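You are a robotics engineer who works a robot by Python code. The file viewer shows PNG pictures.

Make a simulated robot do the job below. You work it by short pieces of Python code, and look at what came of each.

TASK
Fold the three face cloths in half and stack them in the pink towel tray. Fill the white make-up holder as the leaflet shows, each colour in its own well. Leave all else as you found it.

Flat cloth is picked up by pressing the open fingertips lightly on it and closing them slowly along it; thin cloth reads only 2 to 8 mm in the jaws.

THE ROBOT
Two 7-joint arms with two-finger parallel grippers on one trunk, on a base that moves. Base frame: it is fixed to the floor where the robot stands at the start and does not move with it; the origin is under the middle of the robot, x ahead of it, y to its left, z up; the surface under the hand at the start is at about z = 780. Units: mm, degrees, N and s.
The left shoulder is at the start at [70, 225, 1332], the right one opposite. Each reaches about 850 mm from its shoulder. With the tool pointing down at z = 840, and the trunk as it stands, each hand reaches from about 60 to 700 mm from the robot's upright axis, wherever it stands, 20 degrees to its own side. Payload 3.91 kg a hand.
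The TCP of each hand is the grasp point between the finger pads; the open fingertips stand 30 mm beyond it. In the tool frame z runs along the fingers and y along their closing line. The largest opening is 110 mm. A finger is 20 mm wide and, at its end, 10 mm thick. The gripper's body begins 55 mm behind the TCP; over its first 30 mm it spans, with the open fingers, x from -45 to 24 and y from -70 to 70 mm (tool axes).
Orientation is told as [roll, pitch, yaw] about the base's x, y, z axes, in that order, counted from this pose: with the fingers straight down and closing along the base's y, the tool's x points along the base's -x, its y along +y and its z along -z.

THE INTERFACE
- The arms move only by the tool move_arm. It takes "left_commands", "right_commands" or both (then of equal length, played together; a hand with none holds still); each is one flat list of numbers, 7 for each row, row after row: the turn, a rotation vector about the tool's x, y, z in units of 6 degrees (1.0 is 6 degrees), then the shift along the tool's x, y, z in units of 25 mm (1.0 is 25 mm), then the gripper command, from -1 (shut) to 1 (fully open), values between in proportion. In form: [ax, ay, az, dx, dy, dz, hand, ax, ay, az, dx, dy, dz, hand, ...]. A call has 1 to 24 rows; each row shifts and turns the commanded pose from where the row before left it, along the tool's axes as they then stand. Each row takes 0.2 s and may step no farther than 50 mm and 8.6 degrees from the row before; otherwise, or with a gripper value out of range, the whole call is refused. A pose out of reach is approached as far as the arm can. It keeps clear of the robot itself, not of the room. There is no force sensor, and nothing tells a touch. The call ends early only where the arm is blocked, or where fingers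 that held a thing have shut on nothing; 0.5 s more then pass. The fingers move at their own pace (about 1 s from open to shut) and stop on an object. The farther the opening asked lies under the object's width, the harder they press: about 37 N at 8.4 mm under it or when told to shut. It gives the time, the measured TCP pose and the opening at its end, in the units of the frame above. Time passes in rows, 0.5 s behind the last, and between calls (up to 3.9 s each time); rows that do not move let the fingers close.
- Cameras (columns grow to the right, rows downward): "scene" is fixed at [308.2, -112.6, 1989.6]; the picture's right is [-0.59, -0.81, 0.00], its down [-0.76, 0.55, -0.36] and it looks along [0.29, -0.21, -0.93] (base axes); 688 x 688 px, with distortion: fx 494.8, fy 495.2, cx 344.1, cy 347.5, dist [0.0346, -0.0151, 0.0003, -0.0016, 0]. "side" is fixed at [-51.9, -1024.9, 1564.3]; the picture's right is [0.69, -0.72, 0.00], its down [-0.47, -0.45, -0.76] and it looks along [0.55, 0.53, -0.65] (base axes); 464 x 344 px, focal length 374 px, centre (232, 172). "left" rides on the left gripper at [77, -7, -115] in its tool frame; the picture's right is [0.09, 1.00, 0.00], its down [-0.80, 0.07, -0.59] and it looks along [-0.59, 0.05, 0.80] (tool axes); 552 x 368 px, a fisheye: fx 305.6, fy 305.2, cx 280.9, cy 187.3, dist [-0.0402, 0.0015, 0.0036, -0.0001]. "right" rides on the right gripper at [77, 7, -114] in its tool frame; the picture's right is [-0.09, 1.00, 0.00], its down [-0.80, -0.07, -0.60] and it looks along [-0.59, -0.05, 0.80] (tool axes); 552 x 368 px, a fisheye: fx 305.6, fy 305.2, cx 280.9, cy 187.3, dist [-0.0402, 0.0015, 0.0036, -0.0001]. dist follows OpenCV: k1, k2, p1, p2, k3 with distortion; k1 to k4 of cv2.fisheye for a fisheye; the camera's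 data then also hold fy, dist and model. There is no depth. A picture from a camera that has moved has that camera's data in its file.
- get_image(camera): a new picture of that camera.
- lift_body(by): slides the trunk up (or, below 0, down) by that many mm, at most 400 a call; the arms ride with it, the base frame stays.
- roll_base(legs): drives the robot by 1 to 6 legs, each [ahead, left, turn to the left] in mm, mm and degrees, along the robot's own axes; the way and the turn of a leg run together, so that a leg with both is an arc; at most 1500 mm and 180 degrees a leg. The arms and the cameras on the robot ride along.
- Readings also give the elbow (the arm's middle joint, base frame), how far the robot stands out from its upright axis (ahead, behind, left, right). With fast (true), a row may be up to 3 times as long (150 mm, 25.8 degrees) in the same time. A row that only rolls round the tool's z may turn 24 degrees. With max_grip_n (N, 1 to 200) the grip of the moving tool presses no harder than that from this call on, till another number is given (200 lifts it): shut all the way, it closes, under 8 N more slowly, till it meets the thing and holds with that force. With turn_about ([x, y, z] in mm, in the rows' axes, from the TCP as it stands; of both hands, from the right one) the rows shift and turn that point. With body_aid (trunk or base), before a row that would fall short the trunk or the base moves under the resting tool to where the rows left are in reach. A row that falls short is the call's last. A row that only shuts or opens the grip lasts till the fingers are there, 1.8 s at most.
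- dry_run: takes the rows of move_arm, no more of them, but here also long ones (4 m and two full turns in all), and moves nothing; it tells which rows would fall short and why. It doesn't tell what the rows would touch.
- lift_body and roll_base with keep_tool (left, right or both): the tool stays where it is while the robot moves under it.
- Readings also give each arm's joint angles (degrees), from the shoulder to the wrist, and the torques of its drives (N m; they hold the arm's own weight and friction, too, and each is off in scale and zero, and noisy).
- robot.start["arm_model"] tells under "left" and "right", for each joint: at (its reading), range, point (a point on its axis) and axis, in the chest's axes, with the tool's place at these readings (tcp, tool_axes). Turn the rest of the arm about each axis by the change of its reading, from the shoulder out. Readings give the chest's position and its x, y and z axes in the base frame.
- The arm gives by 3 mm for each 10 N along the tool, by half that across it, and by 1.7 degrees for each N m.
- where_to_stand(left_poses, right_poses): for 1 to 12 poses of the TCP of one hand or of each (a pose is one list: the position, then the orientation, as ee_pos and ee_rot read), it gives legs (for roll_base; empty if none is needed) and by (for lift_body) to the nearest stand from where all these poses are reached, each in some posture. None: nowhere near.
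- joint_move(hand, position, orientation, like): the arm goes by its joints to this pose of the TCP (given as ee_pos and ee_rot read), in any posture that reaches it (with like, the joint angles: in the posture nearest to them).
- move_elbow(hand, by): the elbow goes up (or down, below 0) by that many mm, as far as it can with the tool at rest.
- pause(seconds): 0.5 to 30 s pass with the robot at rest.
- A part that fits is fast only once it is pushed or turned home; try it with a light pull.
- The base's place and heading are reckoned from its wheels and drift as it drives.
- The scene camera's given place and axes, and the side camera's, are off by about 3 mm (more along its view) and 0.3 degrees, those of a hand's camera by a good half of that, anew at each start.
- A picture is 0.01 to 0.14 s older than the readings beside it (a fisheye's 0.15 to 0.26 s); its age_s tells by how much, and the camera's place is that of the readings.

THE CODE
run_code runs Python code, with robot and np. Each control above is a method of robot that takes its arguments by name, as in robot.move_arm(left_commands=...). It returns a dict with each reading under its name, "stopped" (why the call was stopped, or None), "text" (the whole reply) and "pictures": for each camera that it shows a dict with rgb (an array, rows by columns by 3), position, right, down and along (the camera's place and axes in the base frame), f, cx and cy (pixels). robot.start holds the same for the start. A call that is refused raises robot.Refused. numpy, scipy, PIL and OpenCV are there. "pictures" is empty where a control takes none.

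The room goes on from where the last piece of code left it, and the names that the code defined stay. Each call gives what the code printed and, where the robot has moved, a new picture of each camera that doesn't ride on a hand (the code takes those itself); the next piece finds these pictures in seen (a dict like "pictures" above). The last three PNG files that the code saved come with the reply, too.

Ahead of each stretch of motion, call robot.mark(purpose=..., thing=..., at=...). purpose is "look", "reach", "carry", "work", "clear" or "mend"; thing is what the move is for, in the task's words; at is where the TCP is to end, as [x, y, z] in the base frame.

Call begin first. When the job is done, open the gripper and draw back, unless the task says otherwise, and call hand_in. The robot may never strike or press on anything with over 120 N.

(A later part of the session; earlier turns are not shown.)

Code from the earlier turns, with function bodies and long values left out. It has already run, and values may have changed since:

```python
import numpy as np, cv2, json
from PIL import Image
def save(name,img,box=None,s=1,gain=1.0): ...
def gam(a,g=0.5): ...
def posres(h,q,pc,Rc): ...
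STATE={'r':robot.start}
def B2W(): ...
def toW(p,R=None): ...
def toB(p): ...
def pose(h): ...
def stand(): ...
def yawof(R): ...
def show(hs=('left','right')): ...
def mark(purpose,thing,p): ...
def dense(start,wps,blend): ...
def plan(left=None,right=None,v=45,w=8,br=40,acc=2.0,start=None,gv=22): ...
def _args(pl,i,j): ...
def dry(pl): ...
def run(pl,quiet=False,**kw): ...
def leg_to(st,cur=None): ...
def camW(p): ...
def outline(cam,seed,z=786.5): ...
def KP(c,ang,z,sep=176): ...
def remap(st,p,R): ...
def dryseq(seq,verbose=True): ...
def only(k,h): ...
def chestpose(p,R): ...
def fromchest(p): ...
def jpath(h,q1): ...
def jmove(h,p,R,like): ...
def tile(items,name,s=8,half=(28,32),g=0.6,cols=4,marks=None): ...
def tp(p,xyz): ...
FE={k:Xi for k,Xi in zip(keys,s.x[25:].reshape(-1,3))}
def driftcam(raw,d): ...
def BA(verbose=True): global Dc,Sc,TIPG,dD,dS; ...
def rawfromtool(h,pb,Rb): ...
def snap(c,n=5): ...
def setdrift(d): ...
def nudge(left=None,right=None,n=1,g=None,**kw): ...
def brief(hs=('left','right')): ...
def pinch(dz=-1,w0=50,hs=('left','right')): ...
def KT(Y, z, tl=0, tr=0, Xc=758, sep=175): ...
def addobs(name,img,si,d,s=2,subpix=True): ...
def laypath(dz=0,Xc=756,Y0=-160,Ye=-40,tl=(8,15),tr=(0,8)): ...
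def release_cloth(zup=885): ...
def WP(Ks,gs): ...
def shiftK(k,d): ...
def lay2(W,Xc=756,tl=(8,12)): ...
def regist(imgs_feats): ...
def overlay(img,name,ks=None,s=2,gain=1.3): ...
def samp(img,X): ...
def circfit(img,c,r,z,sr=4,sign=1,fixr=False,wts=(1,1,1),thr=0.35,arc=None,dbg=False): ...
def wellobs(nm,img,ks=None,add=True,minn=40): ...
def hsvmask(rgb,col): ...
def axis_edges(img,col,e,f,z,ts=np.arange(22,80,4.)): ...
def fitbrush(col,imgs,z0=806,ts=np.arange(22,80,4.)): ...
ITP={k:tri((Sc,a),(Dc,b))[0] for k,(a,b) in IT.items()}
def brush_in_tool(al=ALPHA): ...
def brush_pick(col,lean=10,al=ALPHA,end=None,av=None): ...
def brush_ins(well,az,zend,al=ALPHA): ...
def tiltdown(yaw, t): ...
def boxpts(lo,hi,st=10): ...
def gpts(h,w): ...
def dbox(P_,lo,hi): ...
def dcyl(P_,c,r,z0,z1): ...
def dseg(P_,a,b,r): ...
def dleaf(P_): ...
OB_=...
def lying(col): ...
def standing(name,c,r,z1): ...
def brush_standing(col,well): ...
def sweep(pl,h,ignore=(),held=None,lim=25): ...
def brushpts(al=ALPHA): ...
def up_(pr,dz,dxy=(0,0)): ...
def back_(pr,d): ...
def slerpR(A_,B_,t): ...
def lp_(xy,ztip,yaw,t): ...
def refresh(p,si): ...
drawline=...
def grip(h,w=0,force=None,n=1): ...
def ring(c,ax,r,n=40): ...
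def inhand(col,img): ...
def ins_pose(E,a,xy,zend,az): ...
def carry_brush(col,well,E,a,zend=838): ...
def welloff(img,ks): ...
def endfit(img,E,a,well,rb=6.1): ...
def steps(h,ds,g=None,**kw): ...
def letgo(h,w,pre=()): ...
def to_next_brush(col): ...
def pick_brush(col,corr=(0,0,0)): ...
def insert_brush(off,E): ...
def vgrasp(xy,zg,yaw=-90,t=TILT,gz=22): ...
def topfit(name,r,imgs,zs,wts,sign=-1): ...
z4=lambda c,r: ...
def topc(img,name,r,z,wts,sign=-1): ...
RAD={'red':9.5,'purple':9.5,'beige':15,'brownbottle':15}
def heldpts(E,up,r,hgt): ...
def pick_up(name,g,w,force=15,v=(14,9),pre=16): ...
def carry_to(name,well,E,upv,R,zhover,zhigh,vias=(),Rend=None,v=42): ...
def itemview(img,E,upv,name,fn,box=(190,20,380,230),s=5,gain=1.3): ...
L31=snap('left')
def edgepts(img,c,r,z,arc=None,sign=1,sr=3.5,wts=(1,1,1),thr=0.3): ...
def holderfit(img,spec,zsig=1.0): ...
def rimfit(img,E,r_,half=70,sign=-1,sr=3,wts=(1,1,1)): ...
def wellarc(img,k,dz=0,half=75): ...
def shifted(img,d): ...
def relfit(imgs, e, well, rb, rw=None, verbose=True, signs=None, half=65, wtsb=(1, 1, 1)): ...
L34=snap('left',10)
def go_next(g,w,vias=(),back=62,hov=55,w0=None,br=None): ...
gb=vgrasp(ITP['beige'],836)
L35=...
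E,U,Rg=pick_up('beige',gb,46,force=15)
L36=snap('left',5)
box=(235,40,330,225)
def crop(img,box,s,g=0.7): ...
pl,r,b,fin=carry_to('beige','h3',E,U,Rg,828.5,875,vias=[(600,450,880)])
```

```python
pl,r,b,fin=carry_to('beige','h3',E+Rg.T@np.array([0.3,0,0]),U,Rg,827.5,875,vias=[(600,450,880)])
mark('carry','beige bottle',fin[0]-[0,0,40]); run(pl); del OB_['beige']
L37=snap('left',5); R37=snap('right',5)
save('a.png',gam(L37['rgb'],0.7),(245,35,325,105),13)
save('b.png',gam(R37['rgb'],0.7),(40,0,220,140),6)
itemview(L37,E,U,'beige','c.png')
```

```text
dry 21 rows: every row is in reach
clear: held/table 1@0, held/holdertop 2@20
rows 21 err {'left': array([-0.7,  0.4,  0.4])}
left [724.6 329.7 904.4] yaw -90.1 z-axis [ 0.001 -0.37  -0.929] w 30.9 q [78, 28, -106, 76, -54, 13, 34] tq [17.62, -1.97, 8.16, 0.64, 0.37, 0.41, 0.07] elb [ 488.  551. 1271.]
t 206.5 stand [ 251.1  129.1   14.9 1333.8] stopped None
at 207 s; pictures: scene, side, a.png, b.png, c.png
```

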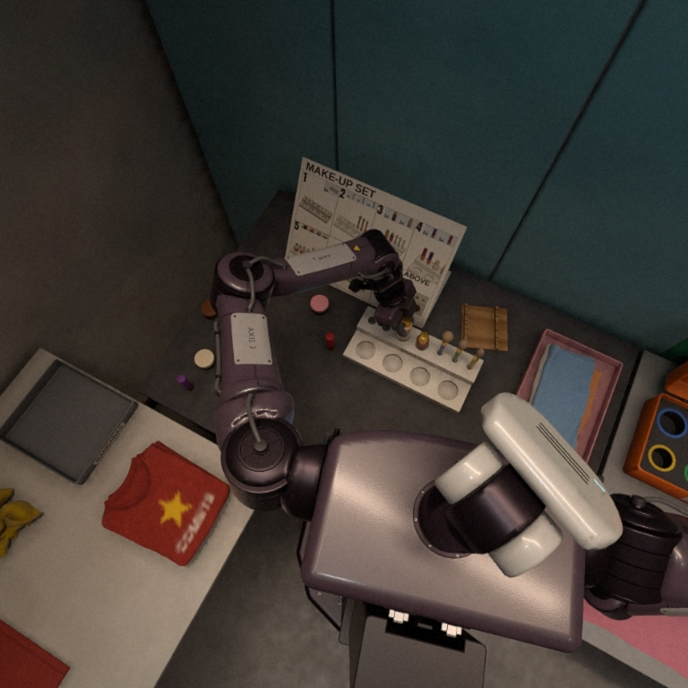

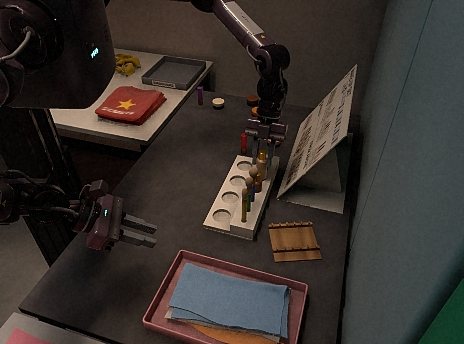

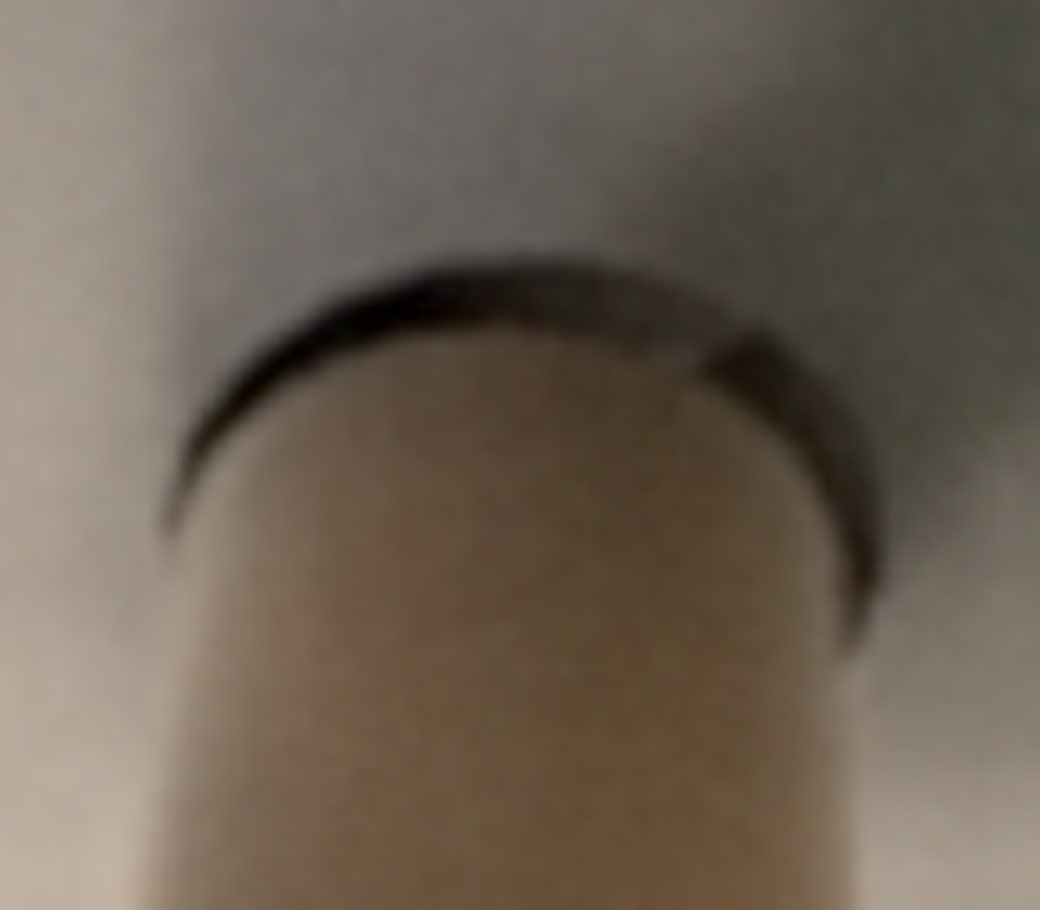

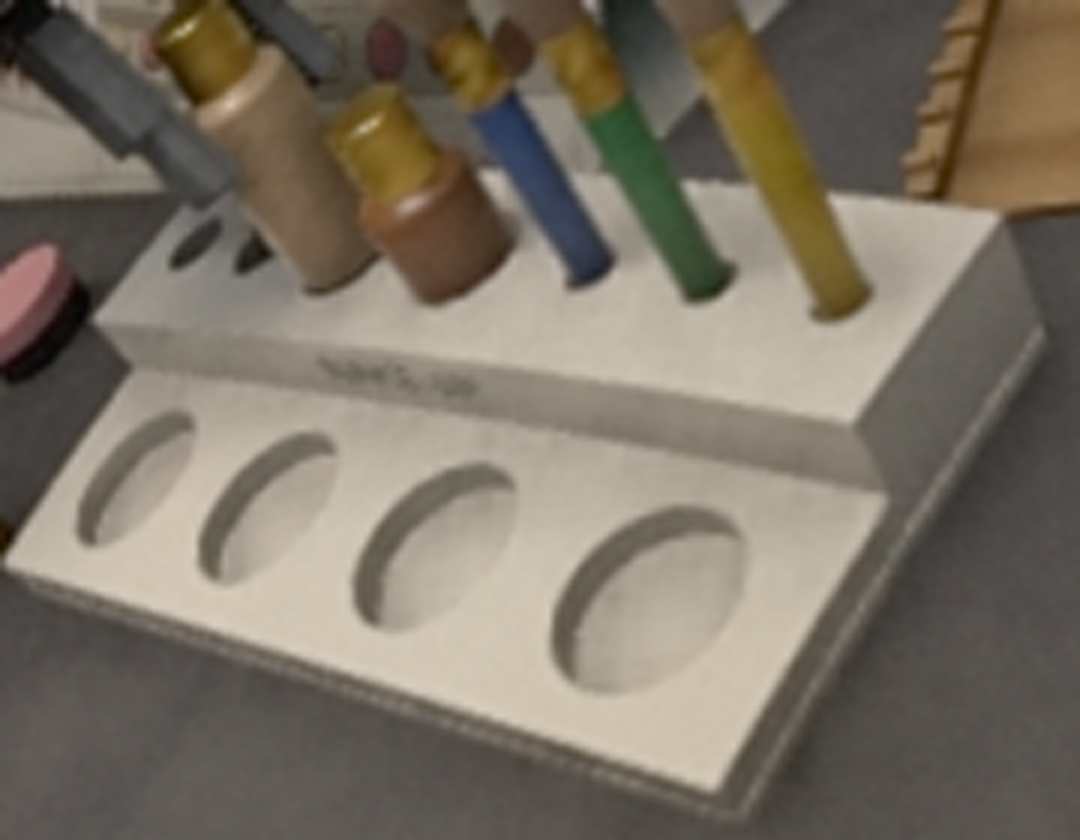

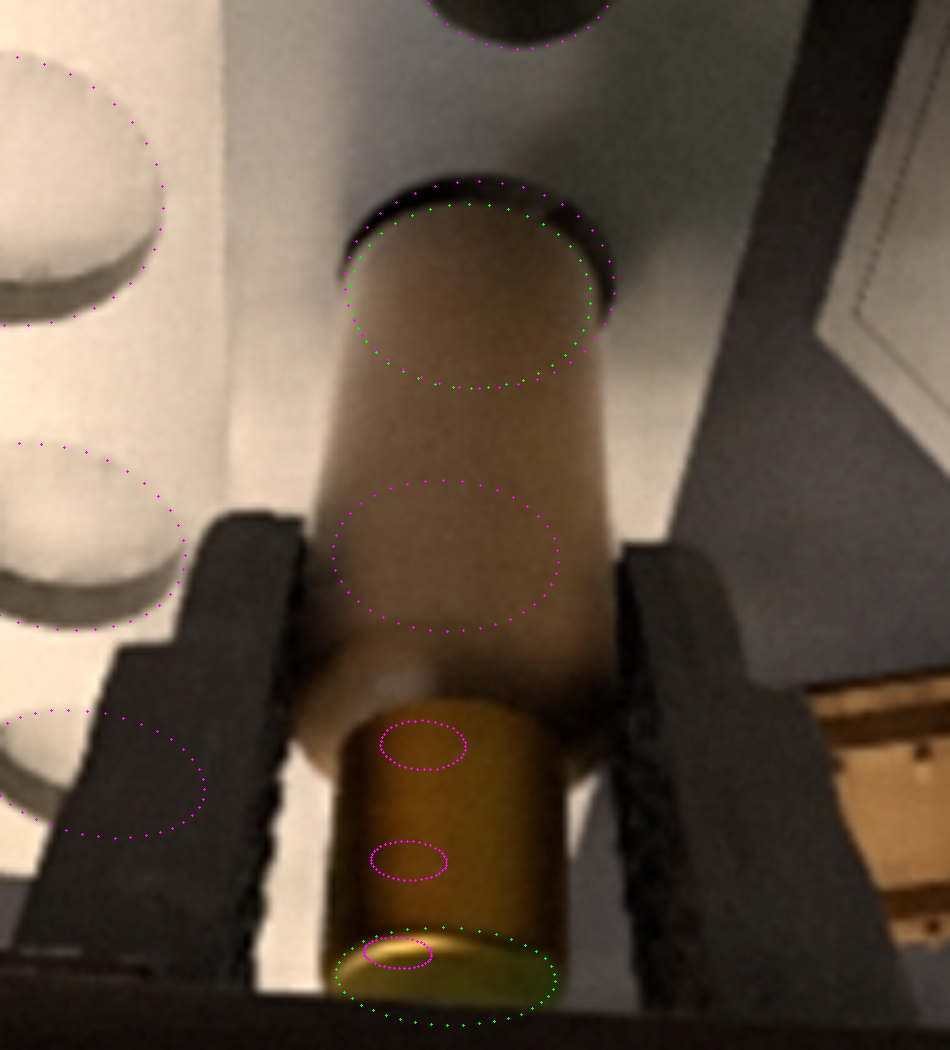

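```python
wa=wellarc(L37,'h3')
for rr in (15.6,16): rf=rimfit(L37,E,rr,sr=2.0); print(rr,(wa-rf).round(2))
holderfit(L37,{'p1':None,'p2':None})
wa4=wellarc(L34,'h4'); 
```

```text
well h3 [725.89 321.1  824.78] seen (array([725.84388444, 322.20866948]), 16.95, 50)
model bottom [724.77 321.66 827.89] seen (array([724.75990296, 321.49152725]), 15.6, 55)
15.6 [ 1.08  0.72 -3.11]
model bottom [724.77 321.66 827.89] seen (array([724.81843256, 320.99719066]), 16, 54)
16 [ 1.03  1.21 -3.11]
holder shift [0.22 1.5  1.4 ] {'p1': (0, 0), 'p2': (56, 56)}
well h4 [725.46 269.08 824.77] seen (array([723.56251422, 269.04022087]), 16.95, 43)
at 207 s; pictures: none, as the robot has not moved
```

```python
steps('left',[[0.8,0.7,-0.5],[0,0,-3],[0,0,-4]])
L38=snap('left',3)
save('a.png',gam(L38['rgb'],0.7),(245,35,325,105),13)
```

```text
moved [ 0.1  0.6 -8.1] asked [ 0.8  0.7 -7.5]  left [724.7 330.3 896.3] w 30.9 tq [17.1 -0.9  8.1  1.   0.5  0.3]
at 208 s; pictures: scene, side, a.png
```

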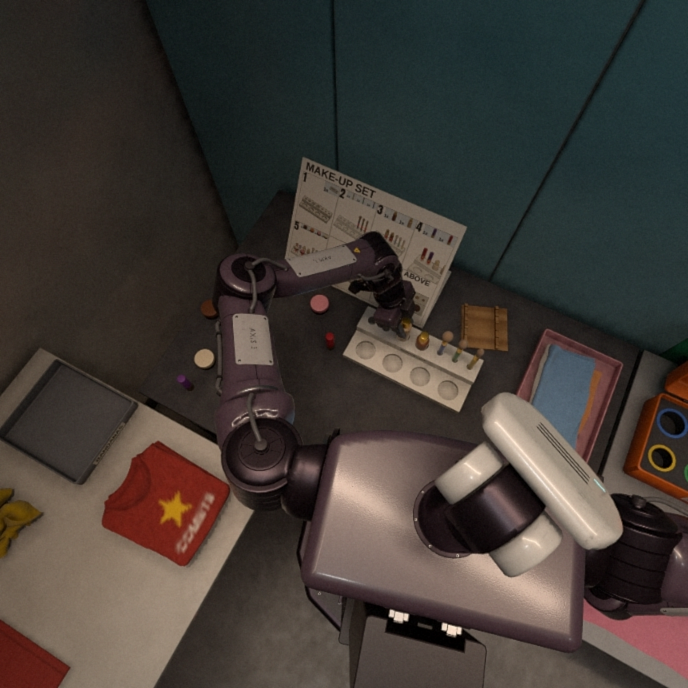

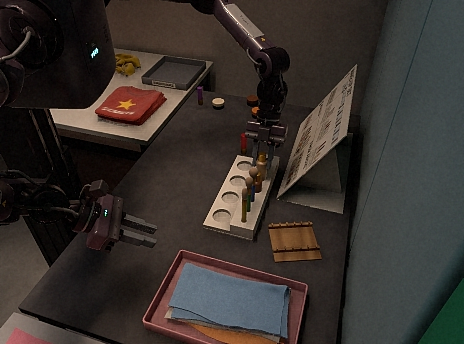

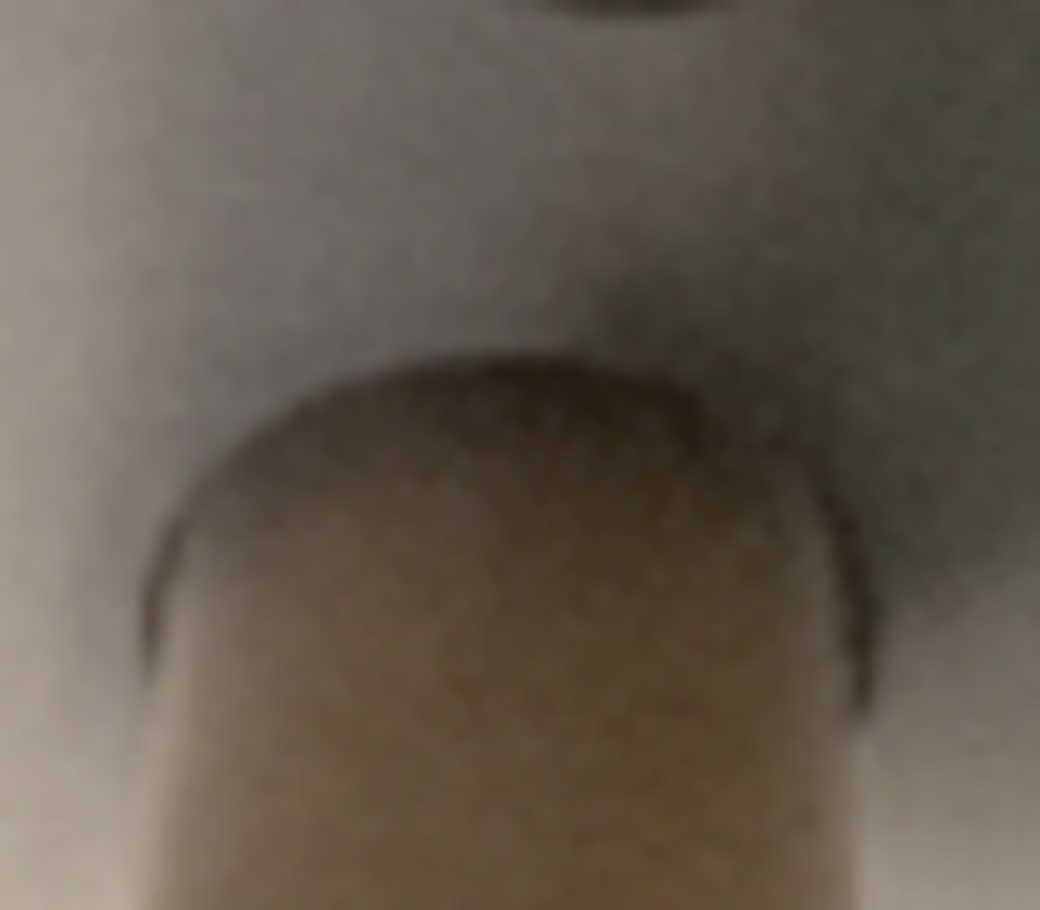

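```python
steps('left',[[0.2,-0.2,-7],[0,0,-10],[0,0,-9],[0,0,-4.5],[0,0,-1.8]])
mark('clear','beige bottle',pose('left')[0]+[0,23,57])
letgo('left',44)
L39=snap('left',3); R39=snap('right',3)
save('a.png',gam(R39['rgb'],0.7),(40,0,220,140),6)
standing('beigebottle',FE['h3'],16,881)
for im in (L35,L36):
    for z in (854.6,855.6): print(z,circfit(im,ITP['purple'],9.5,z,sr=3,sign=-1,wts=(1,-2,1),thr=0.2))
drawline(L35,ring(ITP['purple'],[0,0,1],9.5),'b.png',3,(150,0,400,200),gain=2)
```

```text
moved [  0.9  -0.3 -31.5] asked [  0.2  -0.2 -32.3]  left [725.6 330.  864.8] w 30.9 tq [16.  -1.5  7.6  1.3  0.5  0.3]
left [725.4 329.6 863.9] w 43.8 tq [17.  -1.1  7.7  0.9  0.4  0.3]
854.6 (array([370.31841628, 737.86939406]), np.float64(9.79047687594508), 40)
855.6 (array([370.32940511, 738.34239745]), np.float64(9.73652410908027), 40)
854.6 (array([368.81134135, 739.99265716]), np.float64(9.77959179041152), 43)
855.6 (array([368.82056678, 740.45916832]), np.float64(9.657714904081413), 43)
at 210 s; pictures: scene, side, a.png, b.png
```

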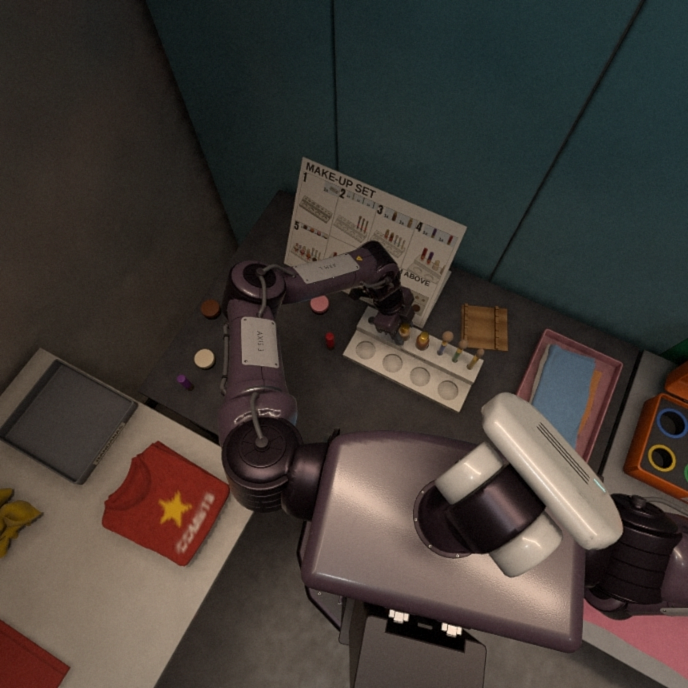

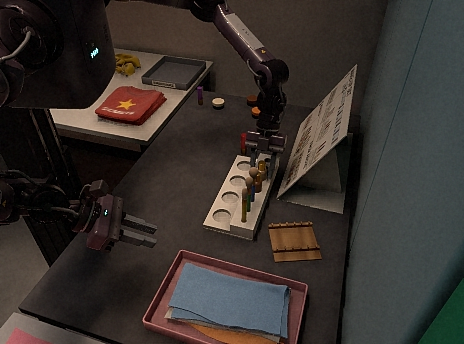

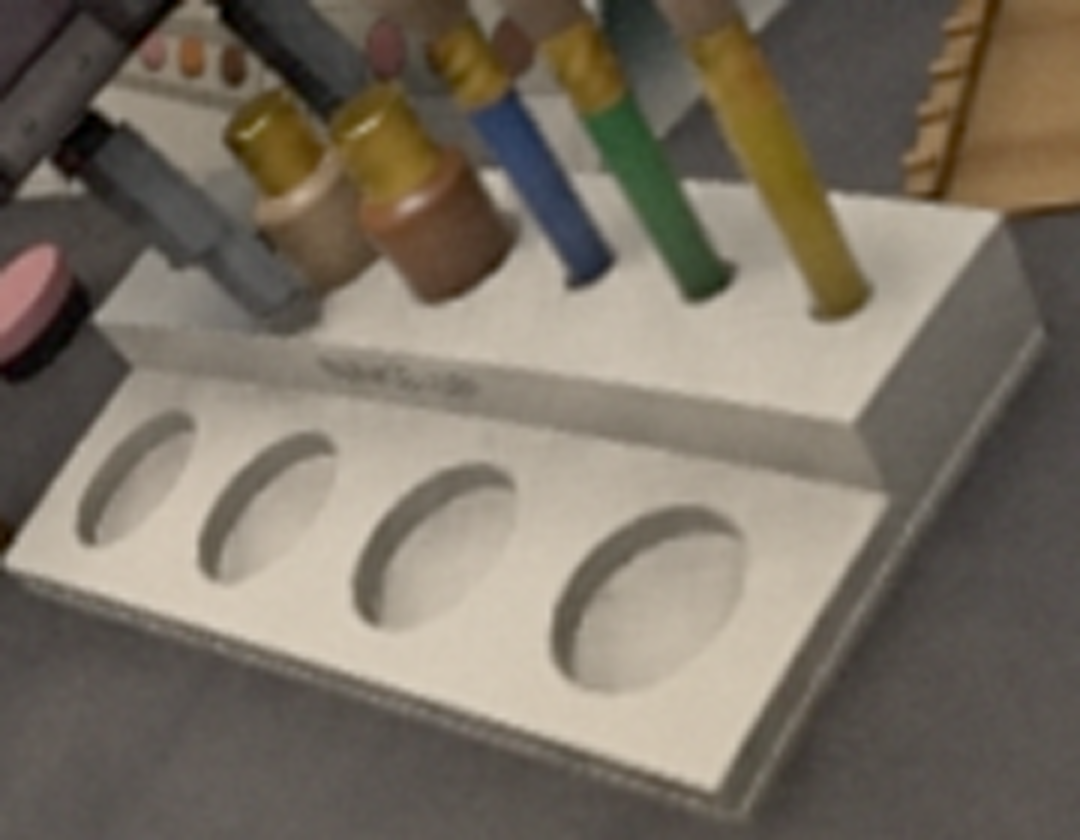

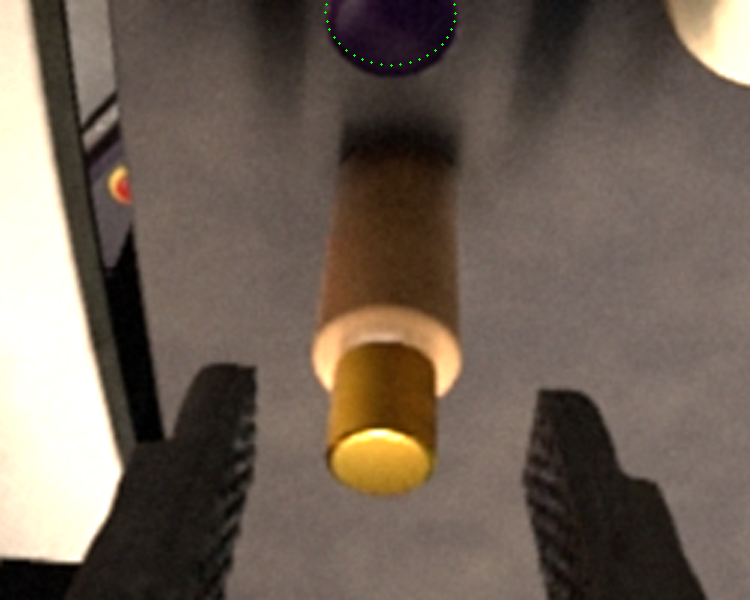

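```python
ITP['purple']=np.array([369.4,739.5,854.6])
gp=vgrasp(ITP['purple'],836)
pl,r,b=go_next(gp,36,vias=[(560,560,945)],hov=45)
print(r['text'][:100])
if 'every row' in r['text'] and all(v[0]>4 for v in b.values()):
    mark('reach','purple lipstick',gp[0]); run(pl)
    L40=snap('left',4)
    drawline(L40,np.vstack([ring(ITP['purple'],[0,0,1],9.5),ring(np.r_[ITP['purple'][:2],780],[0,0,1],9.5)]),'a.png',5,(190,20,380,230),gain=2)
```

```text
dry 19 rows: every row is in reach
clear: finger/beigebottle 5@2, finger/holdertop 10@0, finger/purple 20@18
every row is in reach
rows 19 err {'left': array([ 1. ,  1.2, -2.7])}
left [370.4 765.8 895.4] yaw -90.0 z-axis [ 0.002 -0.379 -0.925] w 35.7 q [75, 83, -116, 63, -64, 35, -35] tq [6.75, 3.35, 5.41, -2.12, -0.41, 0.24, 0.13] elb [ 233.  660. 1311.]
t 214.3 stand [ 251.1  129.1   14.9 1333.2] stopped None
at 214 s; pictures: scene, side, a.png
```

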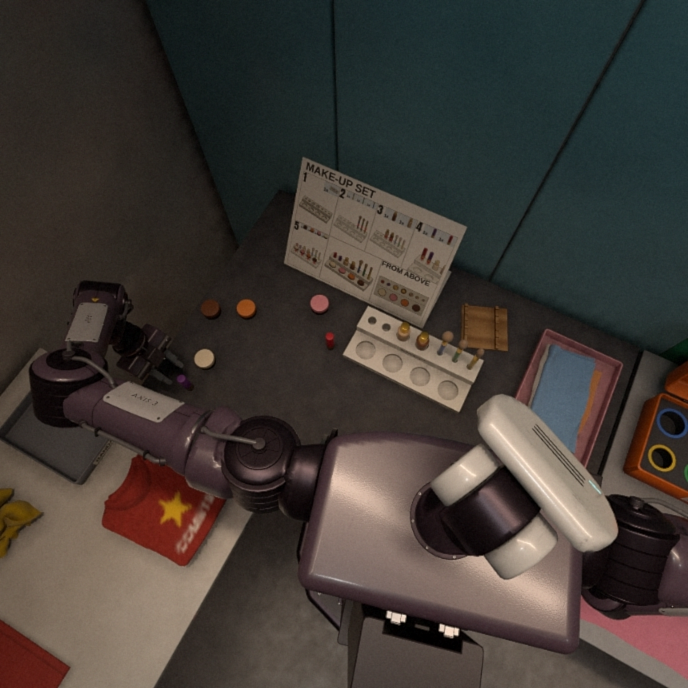

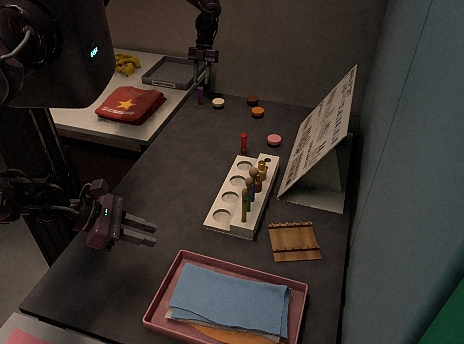

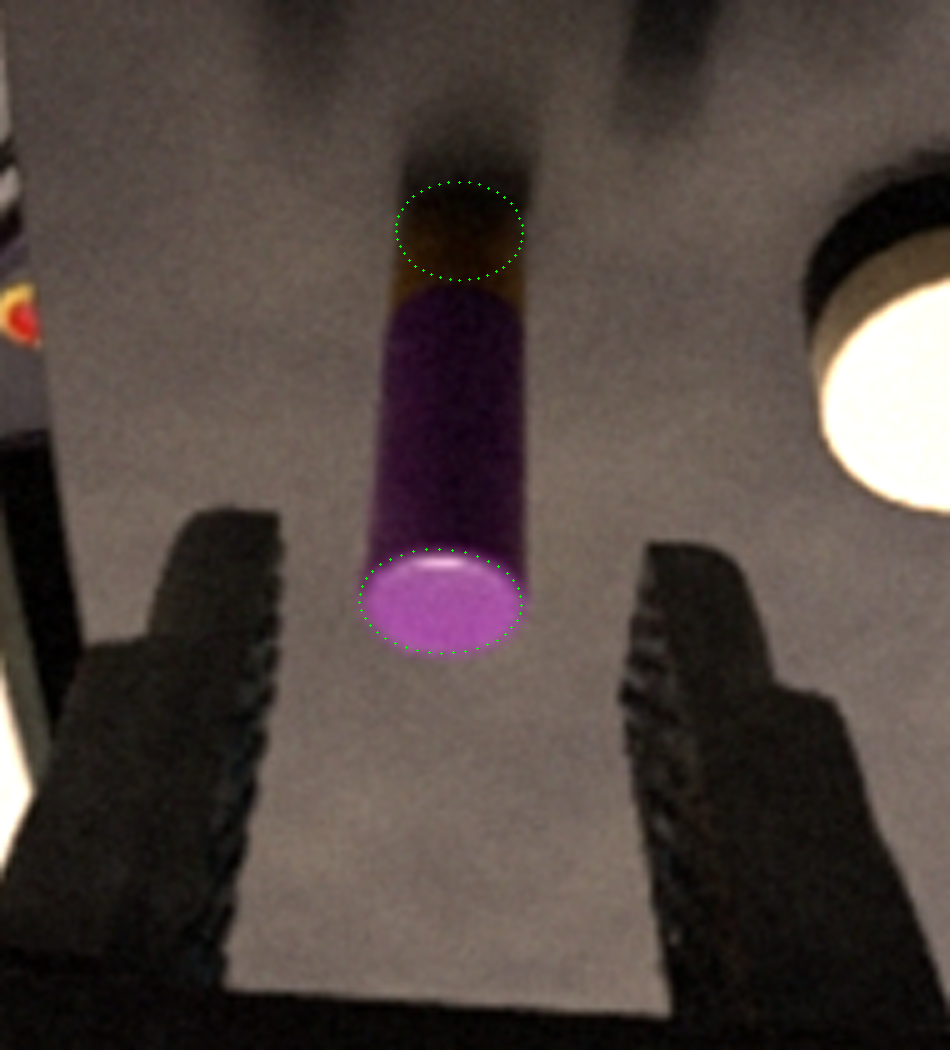

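```python
E,U,Rg=pick_up('purple',gp,36,force=12)
L41=snap('left',5)
itemview(L41,E,U,'purple','a.png',gain=2)
w=STATE['r']['left_width']
pl,r,b,fin=carry_to('purple','h2',E+Rg.T@np.array([0.0,-0.6,0]),U,Rg,827.8,875,vias=[(600,500,882)])
print(fin[0])
```

```text
clear: finger/purple 8@5
left [369.4 747.3 857.2] w 19.2 tq [ 6.5  4.   4.9 -2.3 -0.4  0.4]
E [22.   0.2 74.4]
dry 22 rows: every row is in reach
clear: held/table 1@0, held/holdertop 3@21
[726.1785081  376.58431156 904.99922498]
at 218 s; pictures: scene, side, a.png
```

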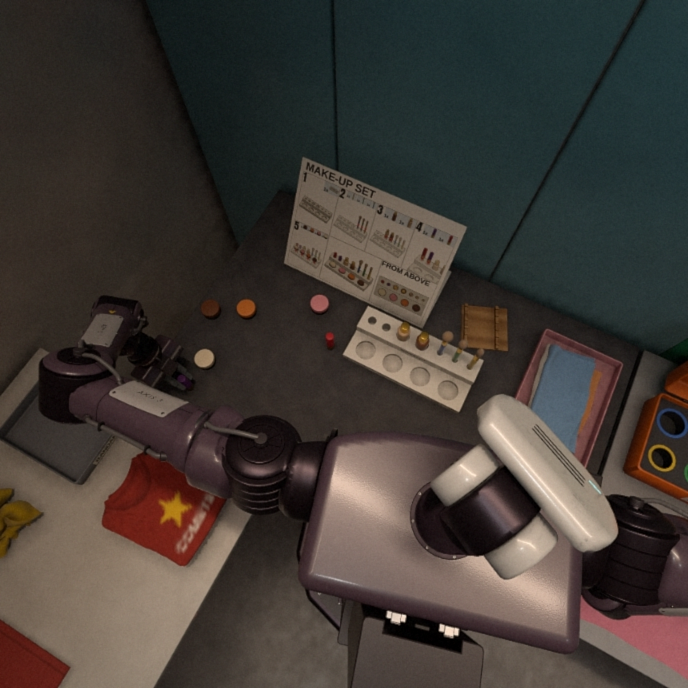

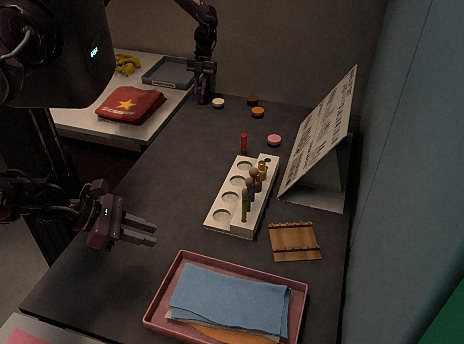

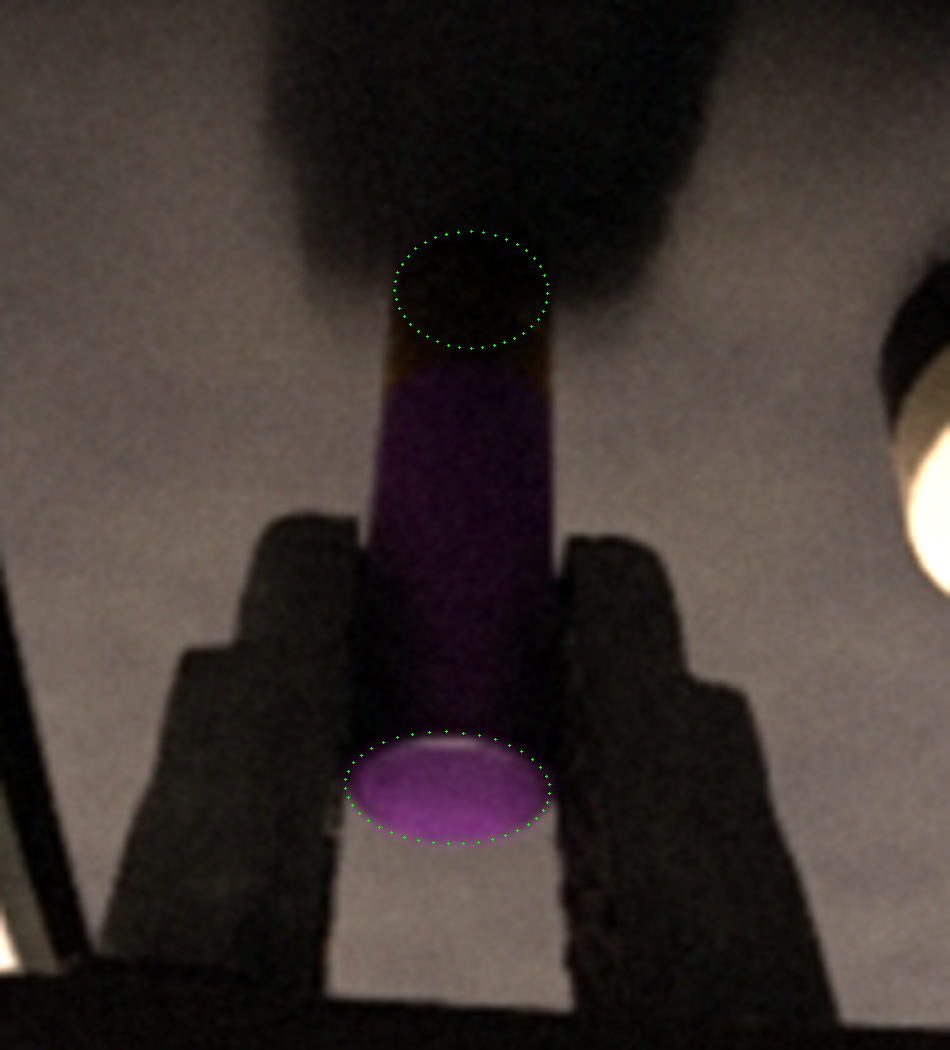

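```python
pl,r,b,fin=carry_to('purple','h2',E+Rg.T@np.array([0.2,-0.8,0]),U,Rg,827.8,875,vias=[(600,500,882)])
mark('carry','purple lipstick',fin[0]-[0,0,40]); run(pl); del OB_['purple']
L42=snap('left',5); R42=snap('right',5)
save('a.png',gam(L42['rgb'],0.7),(255,45,315,100),16)
save('b.png',gam(R42['rgb'],0.7),(50,0,130,70),12)
itemview(L42,E,U,'purple','c.png')
wa=wellarc(L42,'h2')
for rr in (9.6,10): rf=rimfit(L42,E,rr,sr=2.0); print(rr,(wa-rf).round(2))
holderfit(L42,{'p1':None,'p2':None,'h1':None})
```

```text
dry 22 rows: every row is in reach
clear: held/table 1@0, held/holdertop 3@21
rows 22 err {'left': array([-1.7, -0.6, -0.2])}
left [724.2 376.2 904.8] yaw -89.9 z-axis [-0.003 -0.376 -0.927] w 19.2 q [76, 32, -102, 73, -58, 14, 27] tq [17.35, -1.08, 8.19, 1.24, 0.35, 0.36, 0.07] elb [ 472.  567. 1266.]
t 222.9 stand [ 251.1  129.1   14.9 1333.7] stopped None
well h2 [725.94 368.21 824.85] seen (array([724.29271002, 370.1201962 ]), 10.95, 60)
model bottom [723.99 368.52 827.59] seen (array([723.98760016, 368.14598996]), 9.6, 59)
9.6 [ 0.31  1.97 -2.74]
model bottom [723.99 368.52 827.59] seen (array([724.08158918, 367.70311736]), 10, 60)
10 [ 0.21  2.42 -2.74]
holder shift [-1.79  1.87  0.62] {'p1': (41, 40), 'p2': (54, 45), 'h1': (66, 54)}
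at 223 s; pictures: scene, side, a.png, b.png, c.png
```

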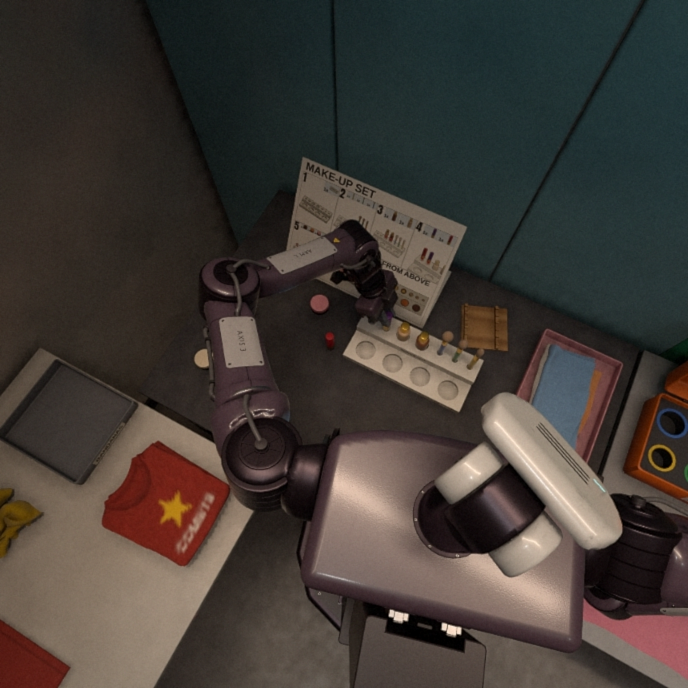

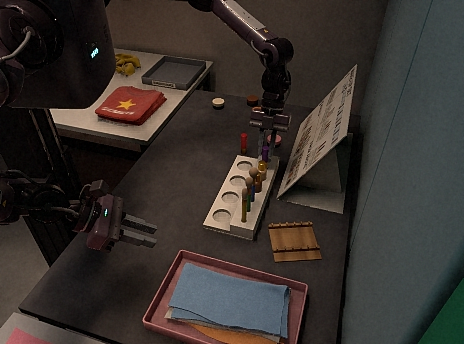

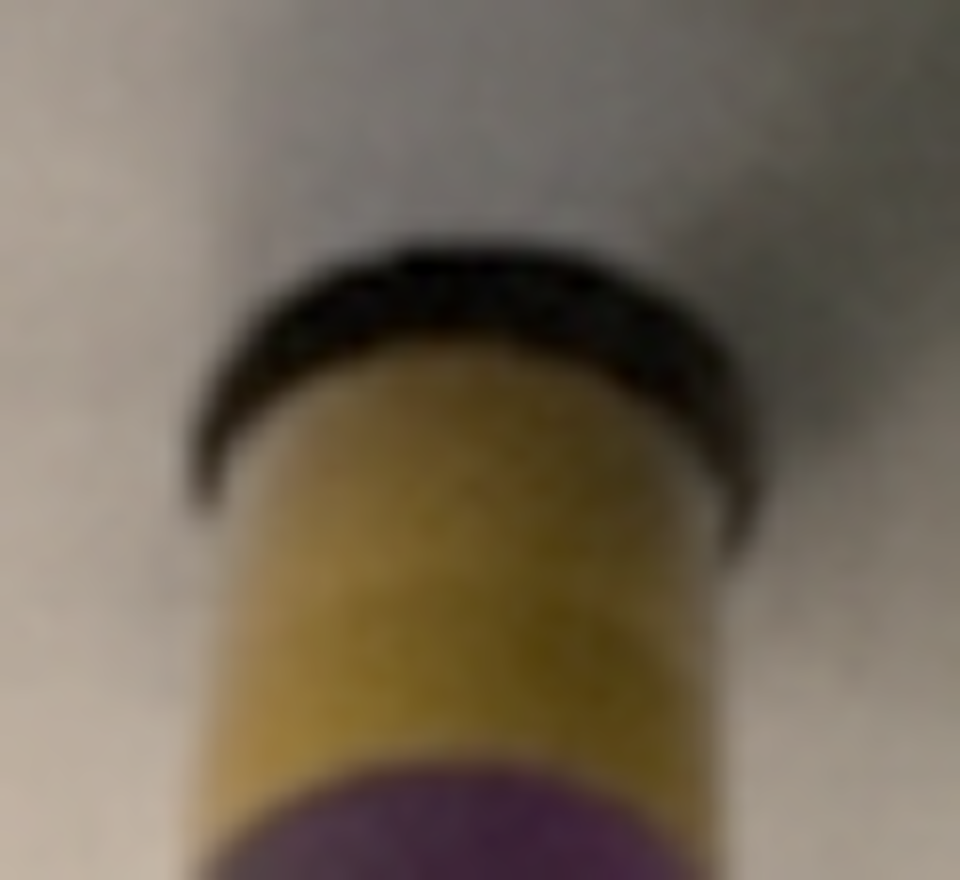

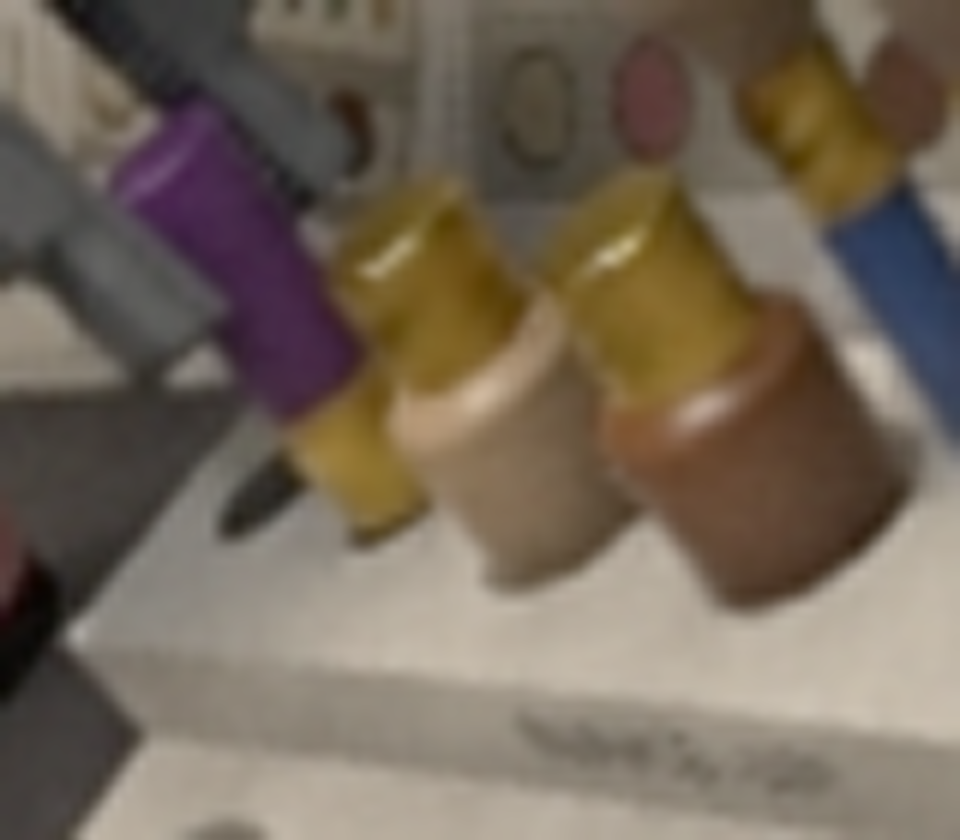

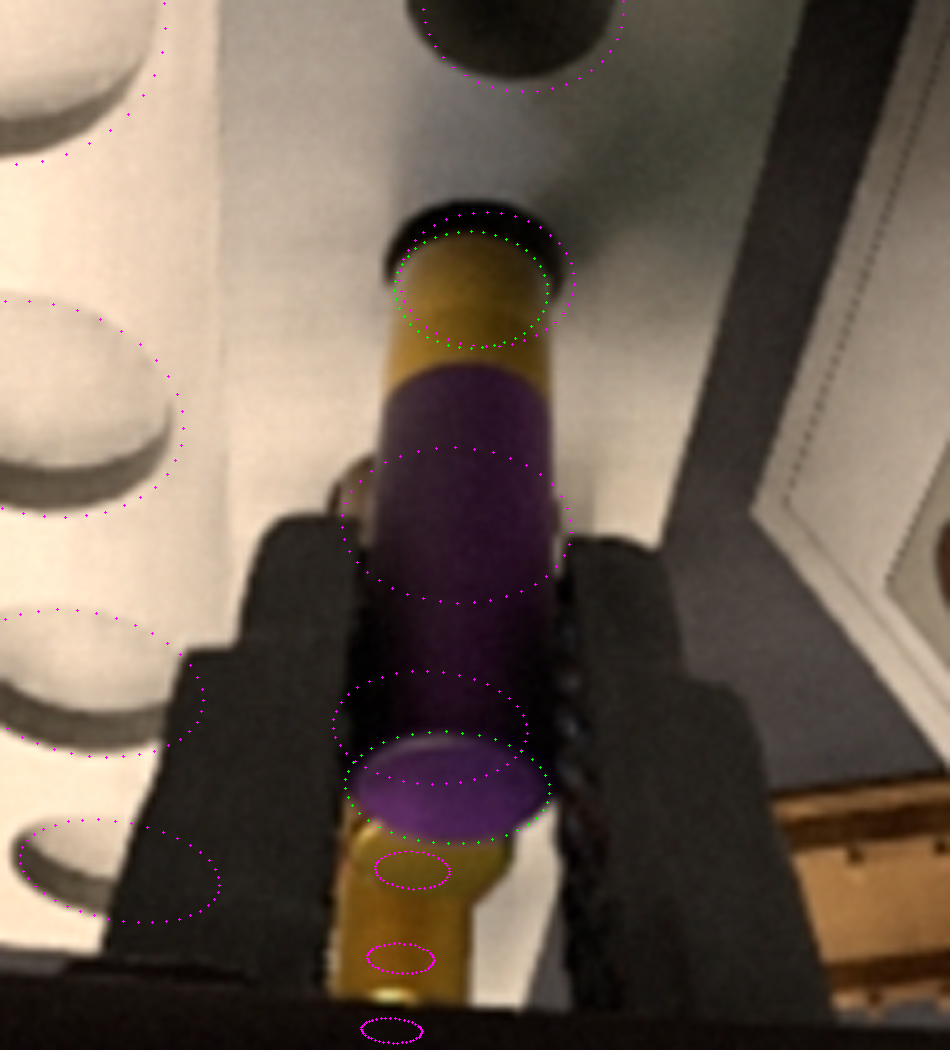

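```python
steps('left',[[0.4,1.6,-0.3],[0,0,-3],[0,0,-4]])
L43=snap('left',3); R43=snap('right',3)
save('a.png',gam(L43['rgb'],0.7),(255,45,315,100),16)
save('b.png',gam(R43['rgb'],0.7),(50,0,130,70),12)
```

```text
moved [ 0.6  1.3 -8.2] asked [ 0.4  1.6 -7.3]  left [724.8 377.4 896.6] w 19.2 tq [17.2 -0.7  7.9  0.9  0.3  0.2]
at 224 s; pictures: scene, side, a.png, b.png
```

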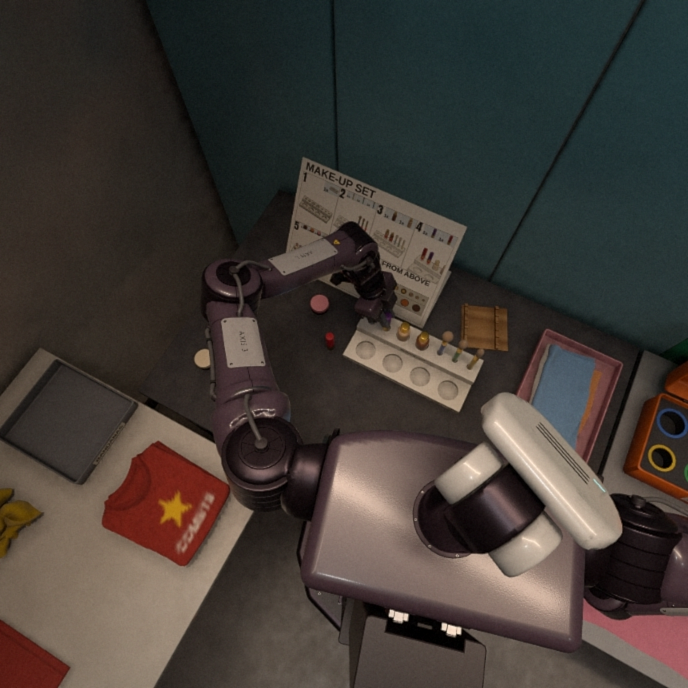

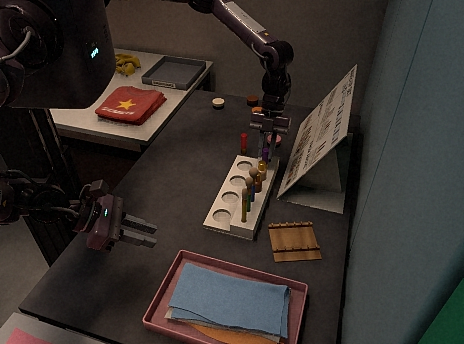

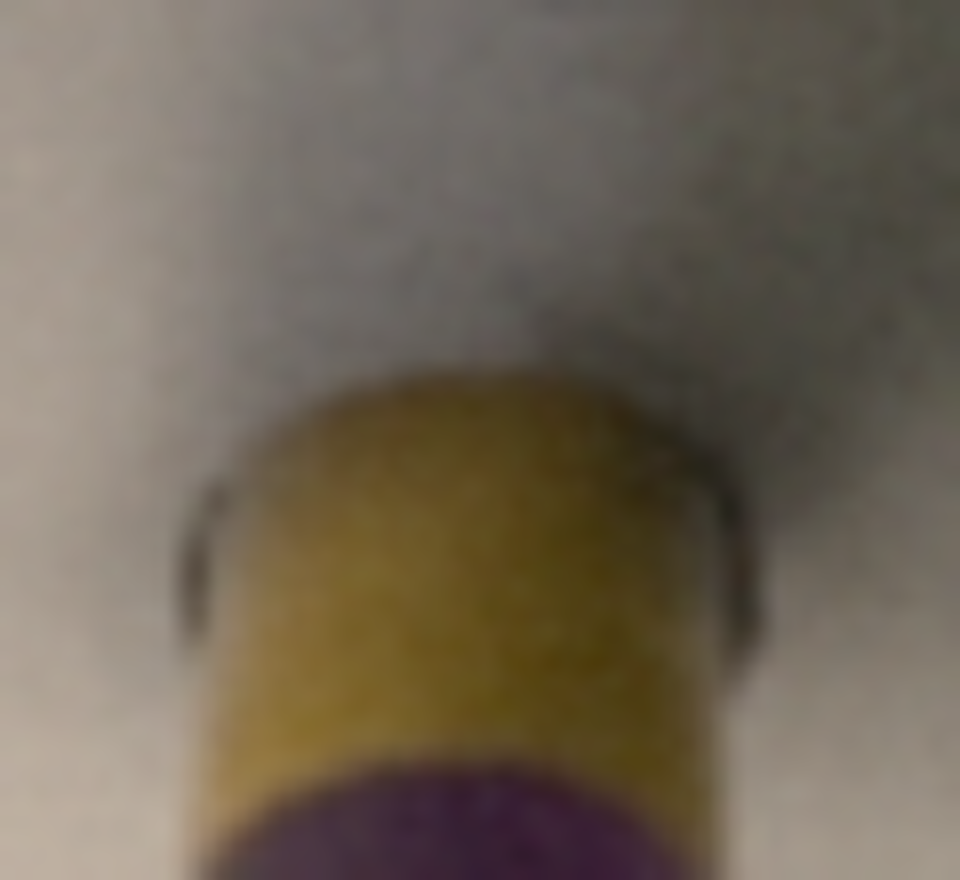

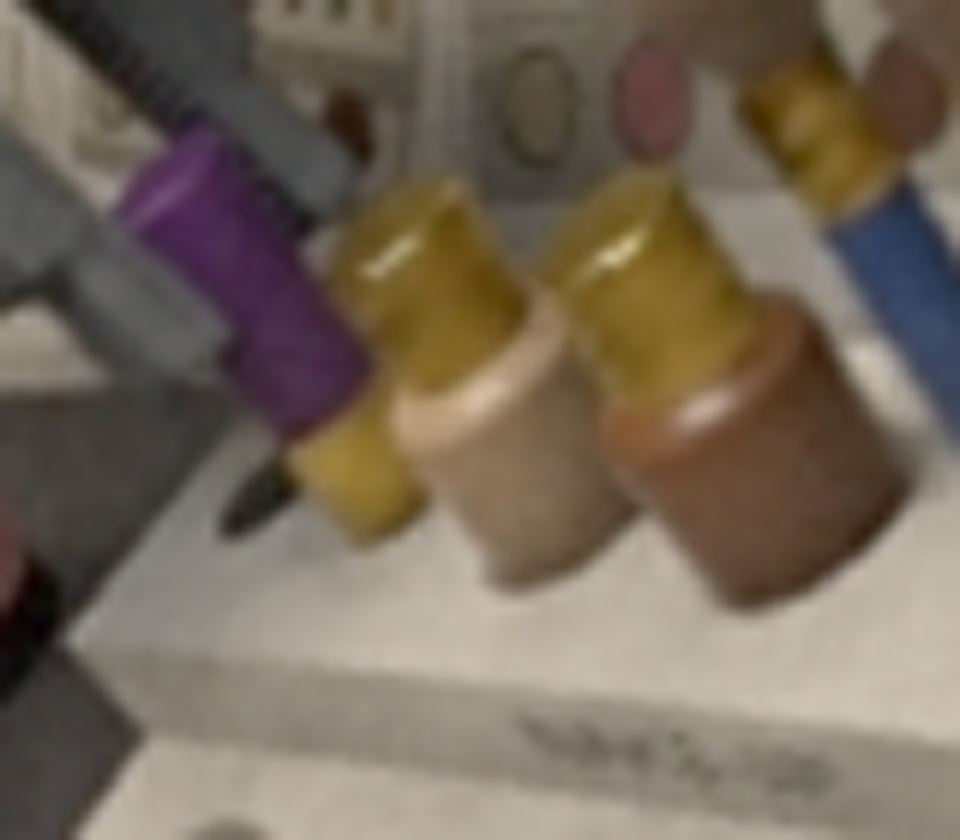

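```python
steps('left',[[0.1,-0.2,-7],[0,0,-10],[0,0,-9],[0,0,-4.5],[0,0,-1.7]])
mark('clear','purple lipstick',pose('left')[0]+[0,19,46])
letgo('left',36)
standing('purplein',FE['h2'],10,862.5)
gr=vgrasp(ITP['red'],836)
c0=pose('left')
pl=plan(left=[(*back_(c0,50),36),(*back_(gr,62),36),(*back_(gr,42),36)],v=[22,40,20],br=[22,16]); r=dry(pl); b=sweep(pl,'left',lim=20)
if 'every row' in r['text'] and all(v[0]>4 for v in b.values()):
    mark('reach','red lipstick',gr[0]); run(pl)
    L44=snap('left',4); R44=snap('right',3)
    drawline(L44,np.vstack([ring(ITP['red'],[0,0,1],9.5),ring(np.r_[ITP['red'][:2],780],[0,0,1],9.5)]),'a.png',5,(190,20,380,230),gain=2)
    save('b.png',gam(R44['rgb'],0.7),(20,0,220,140),5)
```

```text
moved [  0.2   0.1 -31.1] asked [  0.1  -0.2 -32.2]  left [725.  377.6 865.5] w 19.2 tq [15.9 -1.4  6.7  0.2  0.4  0.2]
left [724.7 377.5 864.6] w 36.0 tq [17.3 -1.   7.5  1.2  0.3  0.3]
dry 9 rows: every row is in reach
clear: finger/purplein 7@0, finger/holdertop 10@0, finger/red 18@8
rows 9 err {'left': array([ 1.7,  0.4, -0.1])}
left [629.1 502.  895.2] yaw -90.4 z-axis [-0.002 -0.375 -0.927] w 36.0 q [76, 55, -106, 85, -56, 16, 14] tq [13.97, 0.92, 7.77, 1.04, 0.22, 0.29, 0.15] elb [ 375.  636. 1282.]
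t 228.2 stand [ 251.1  129.1   14.9 1332.4] stopped None
at 228 s; pictures: scene, side, a.png, b.png
```

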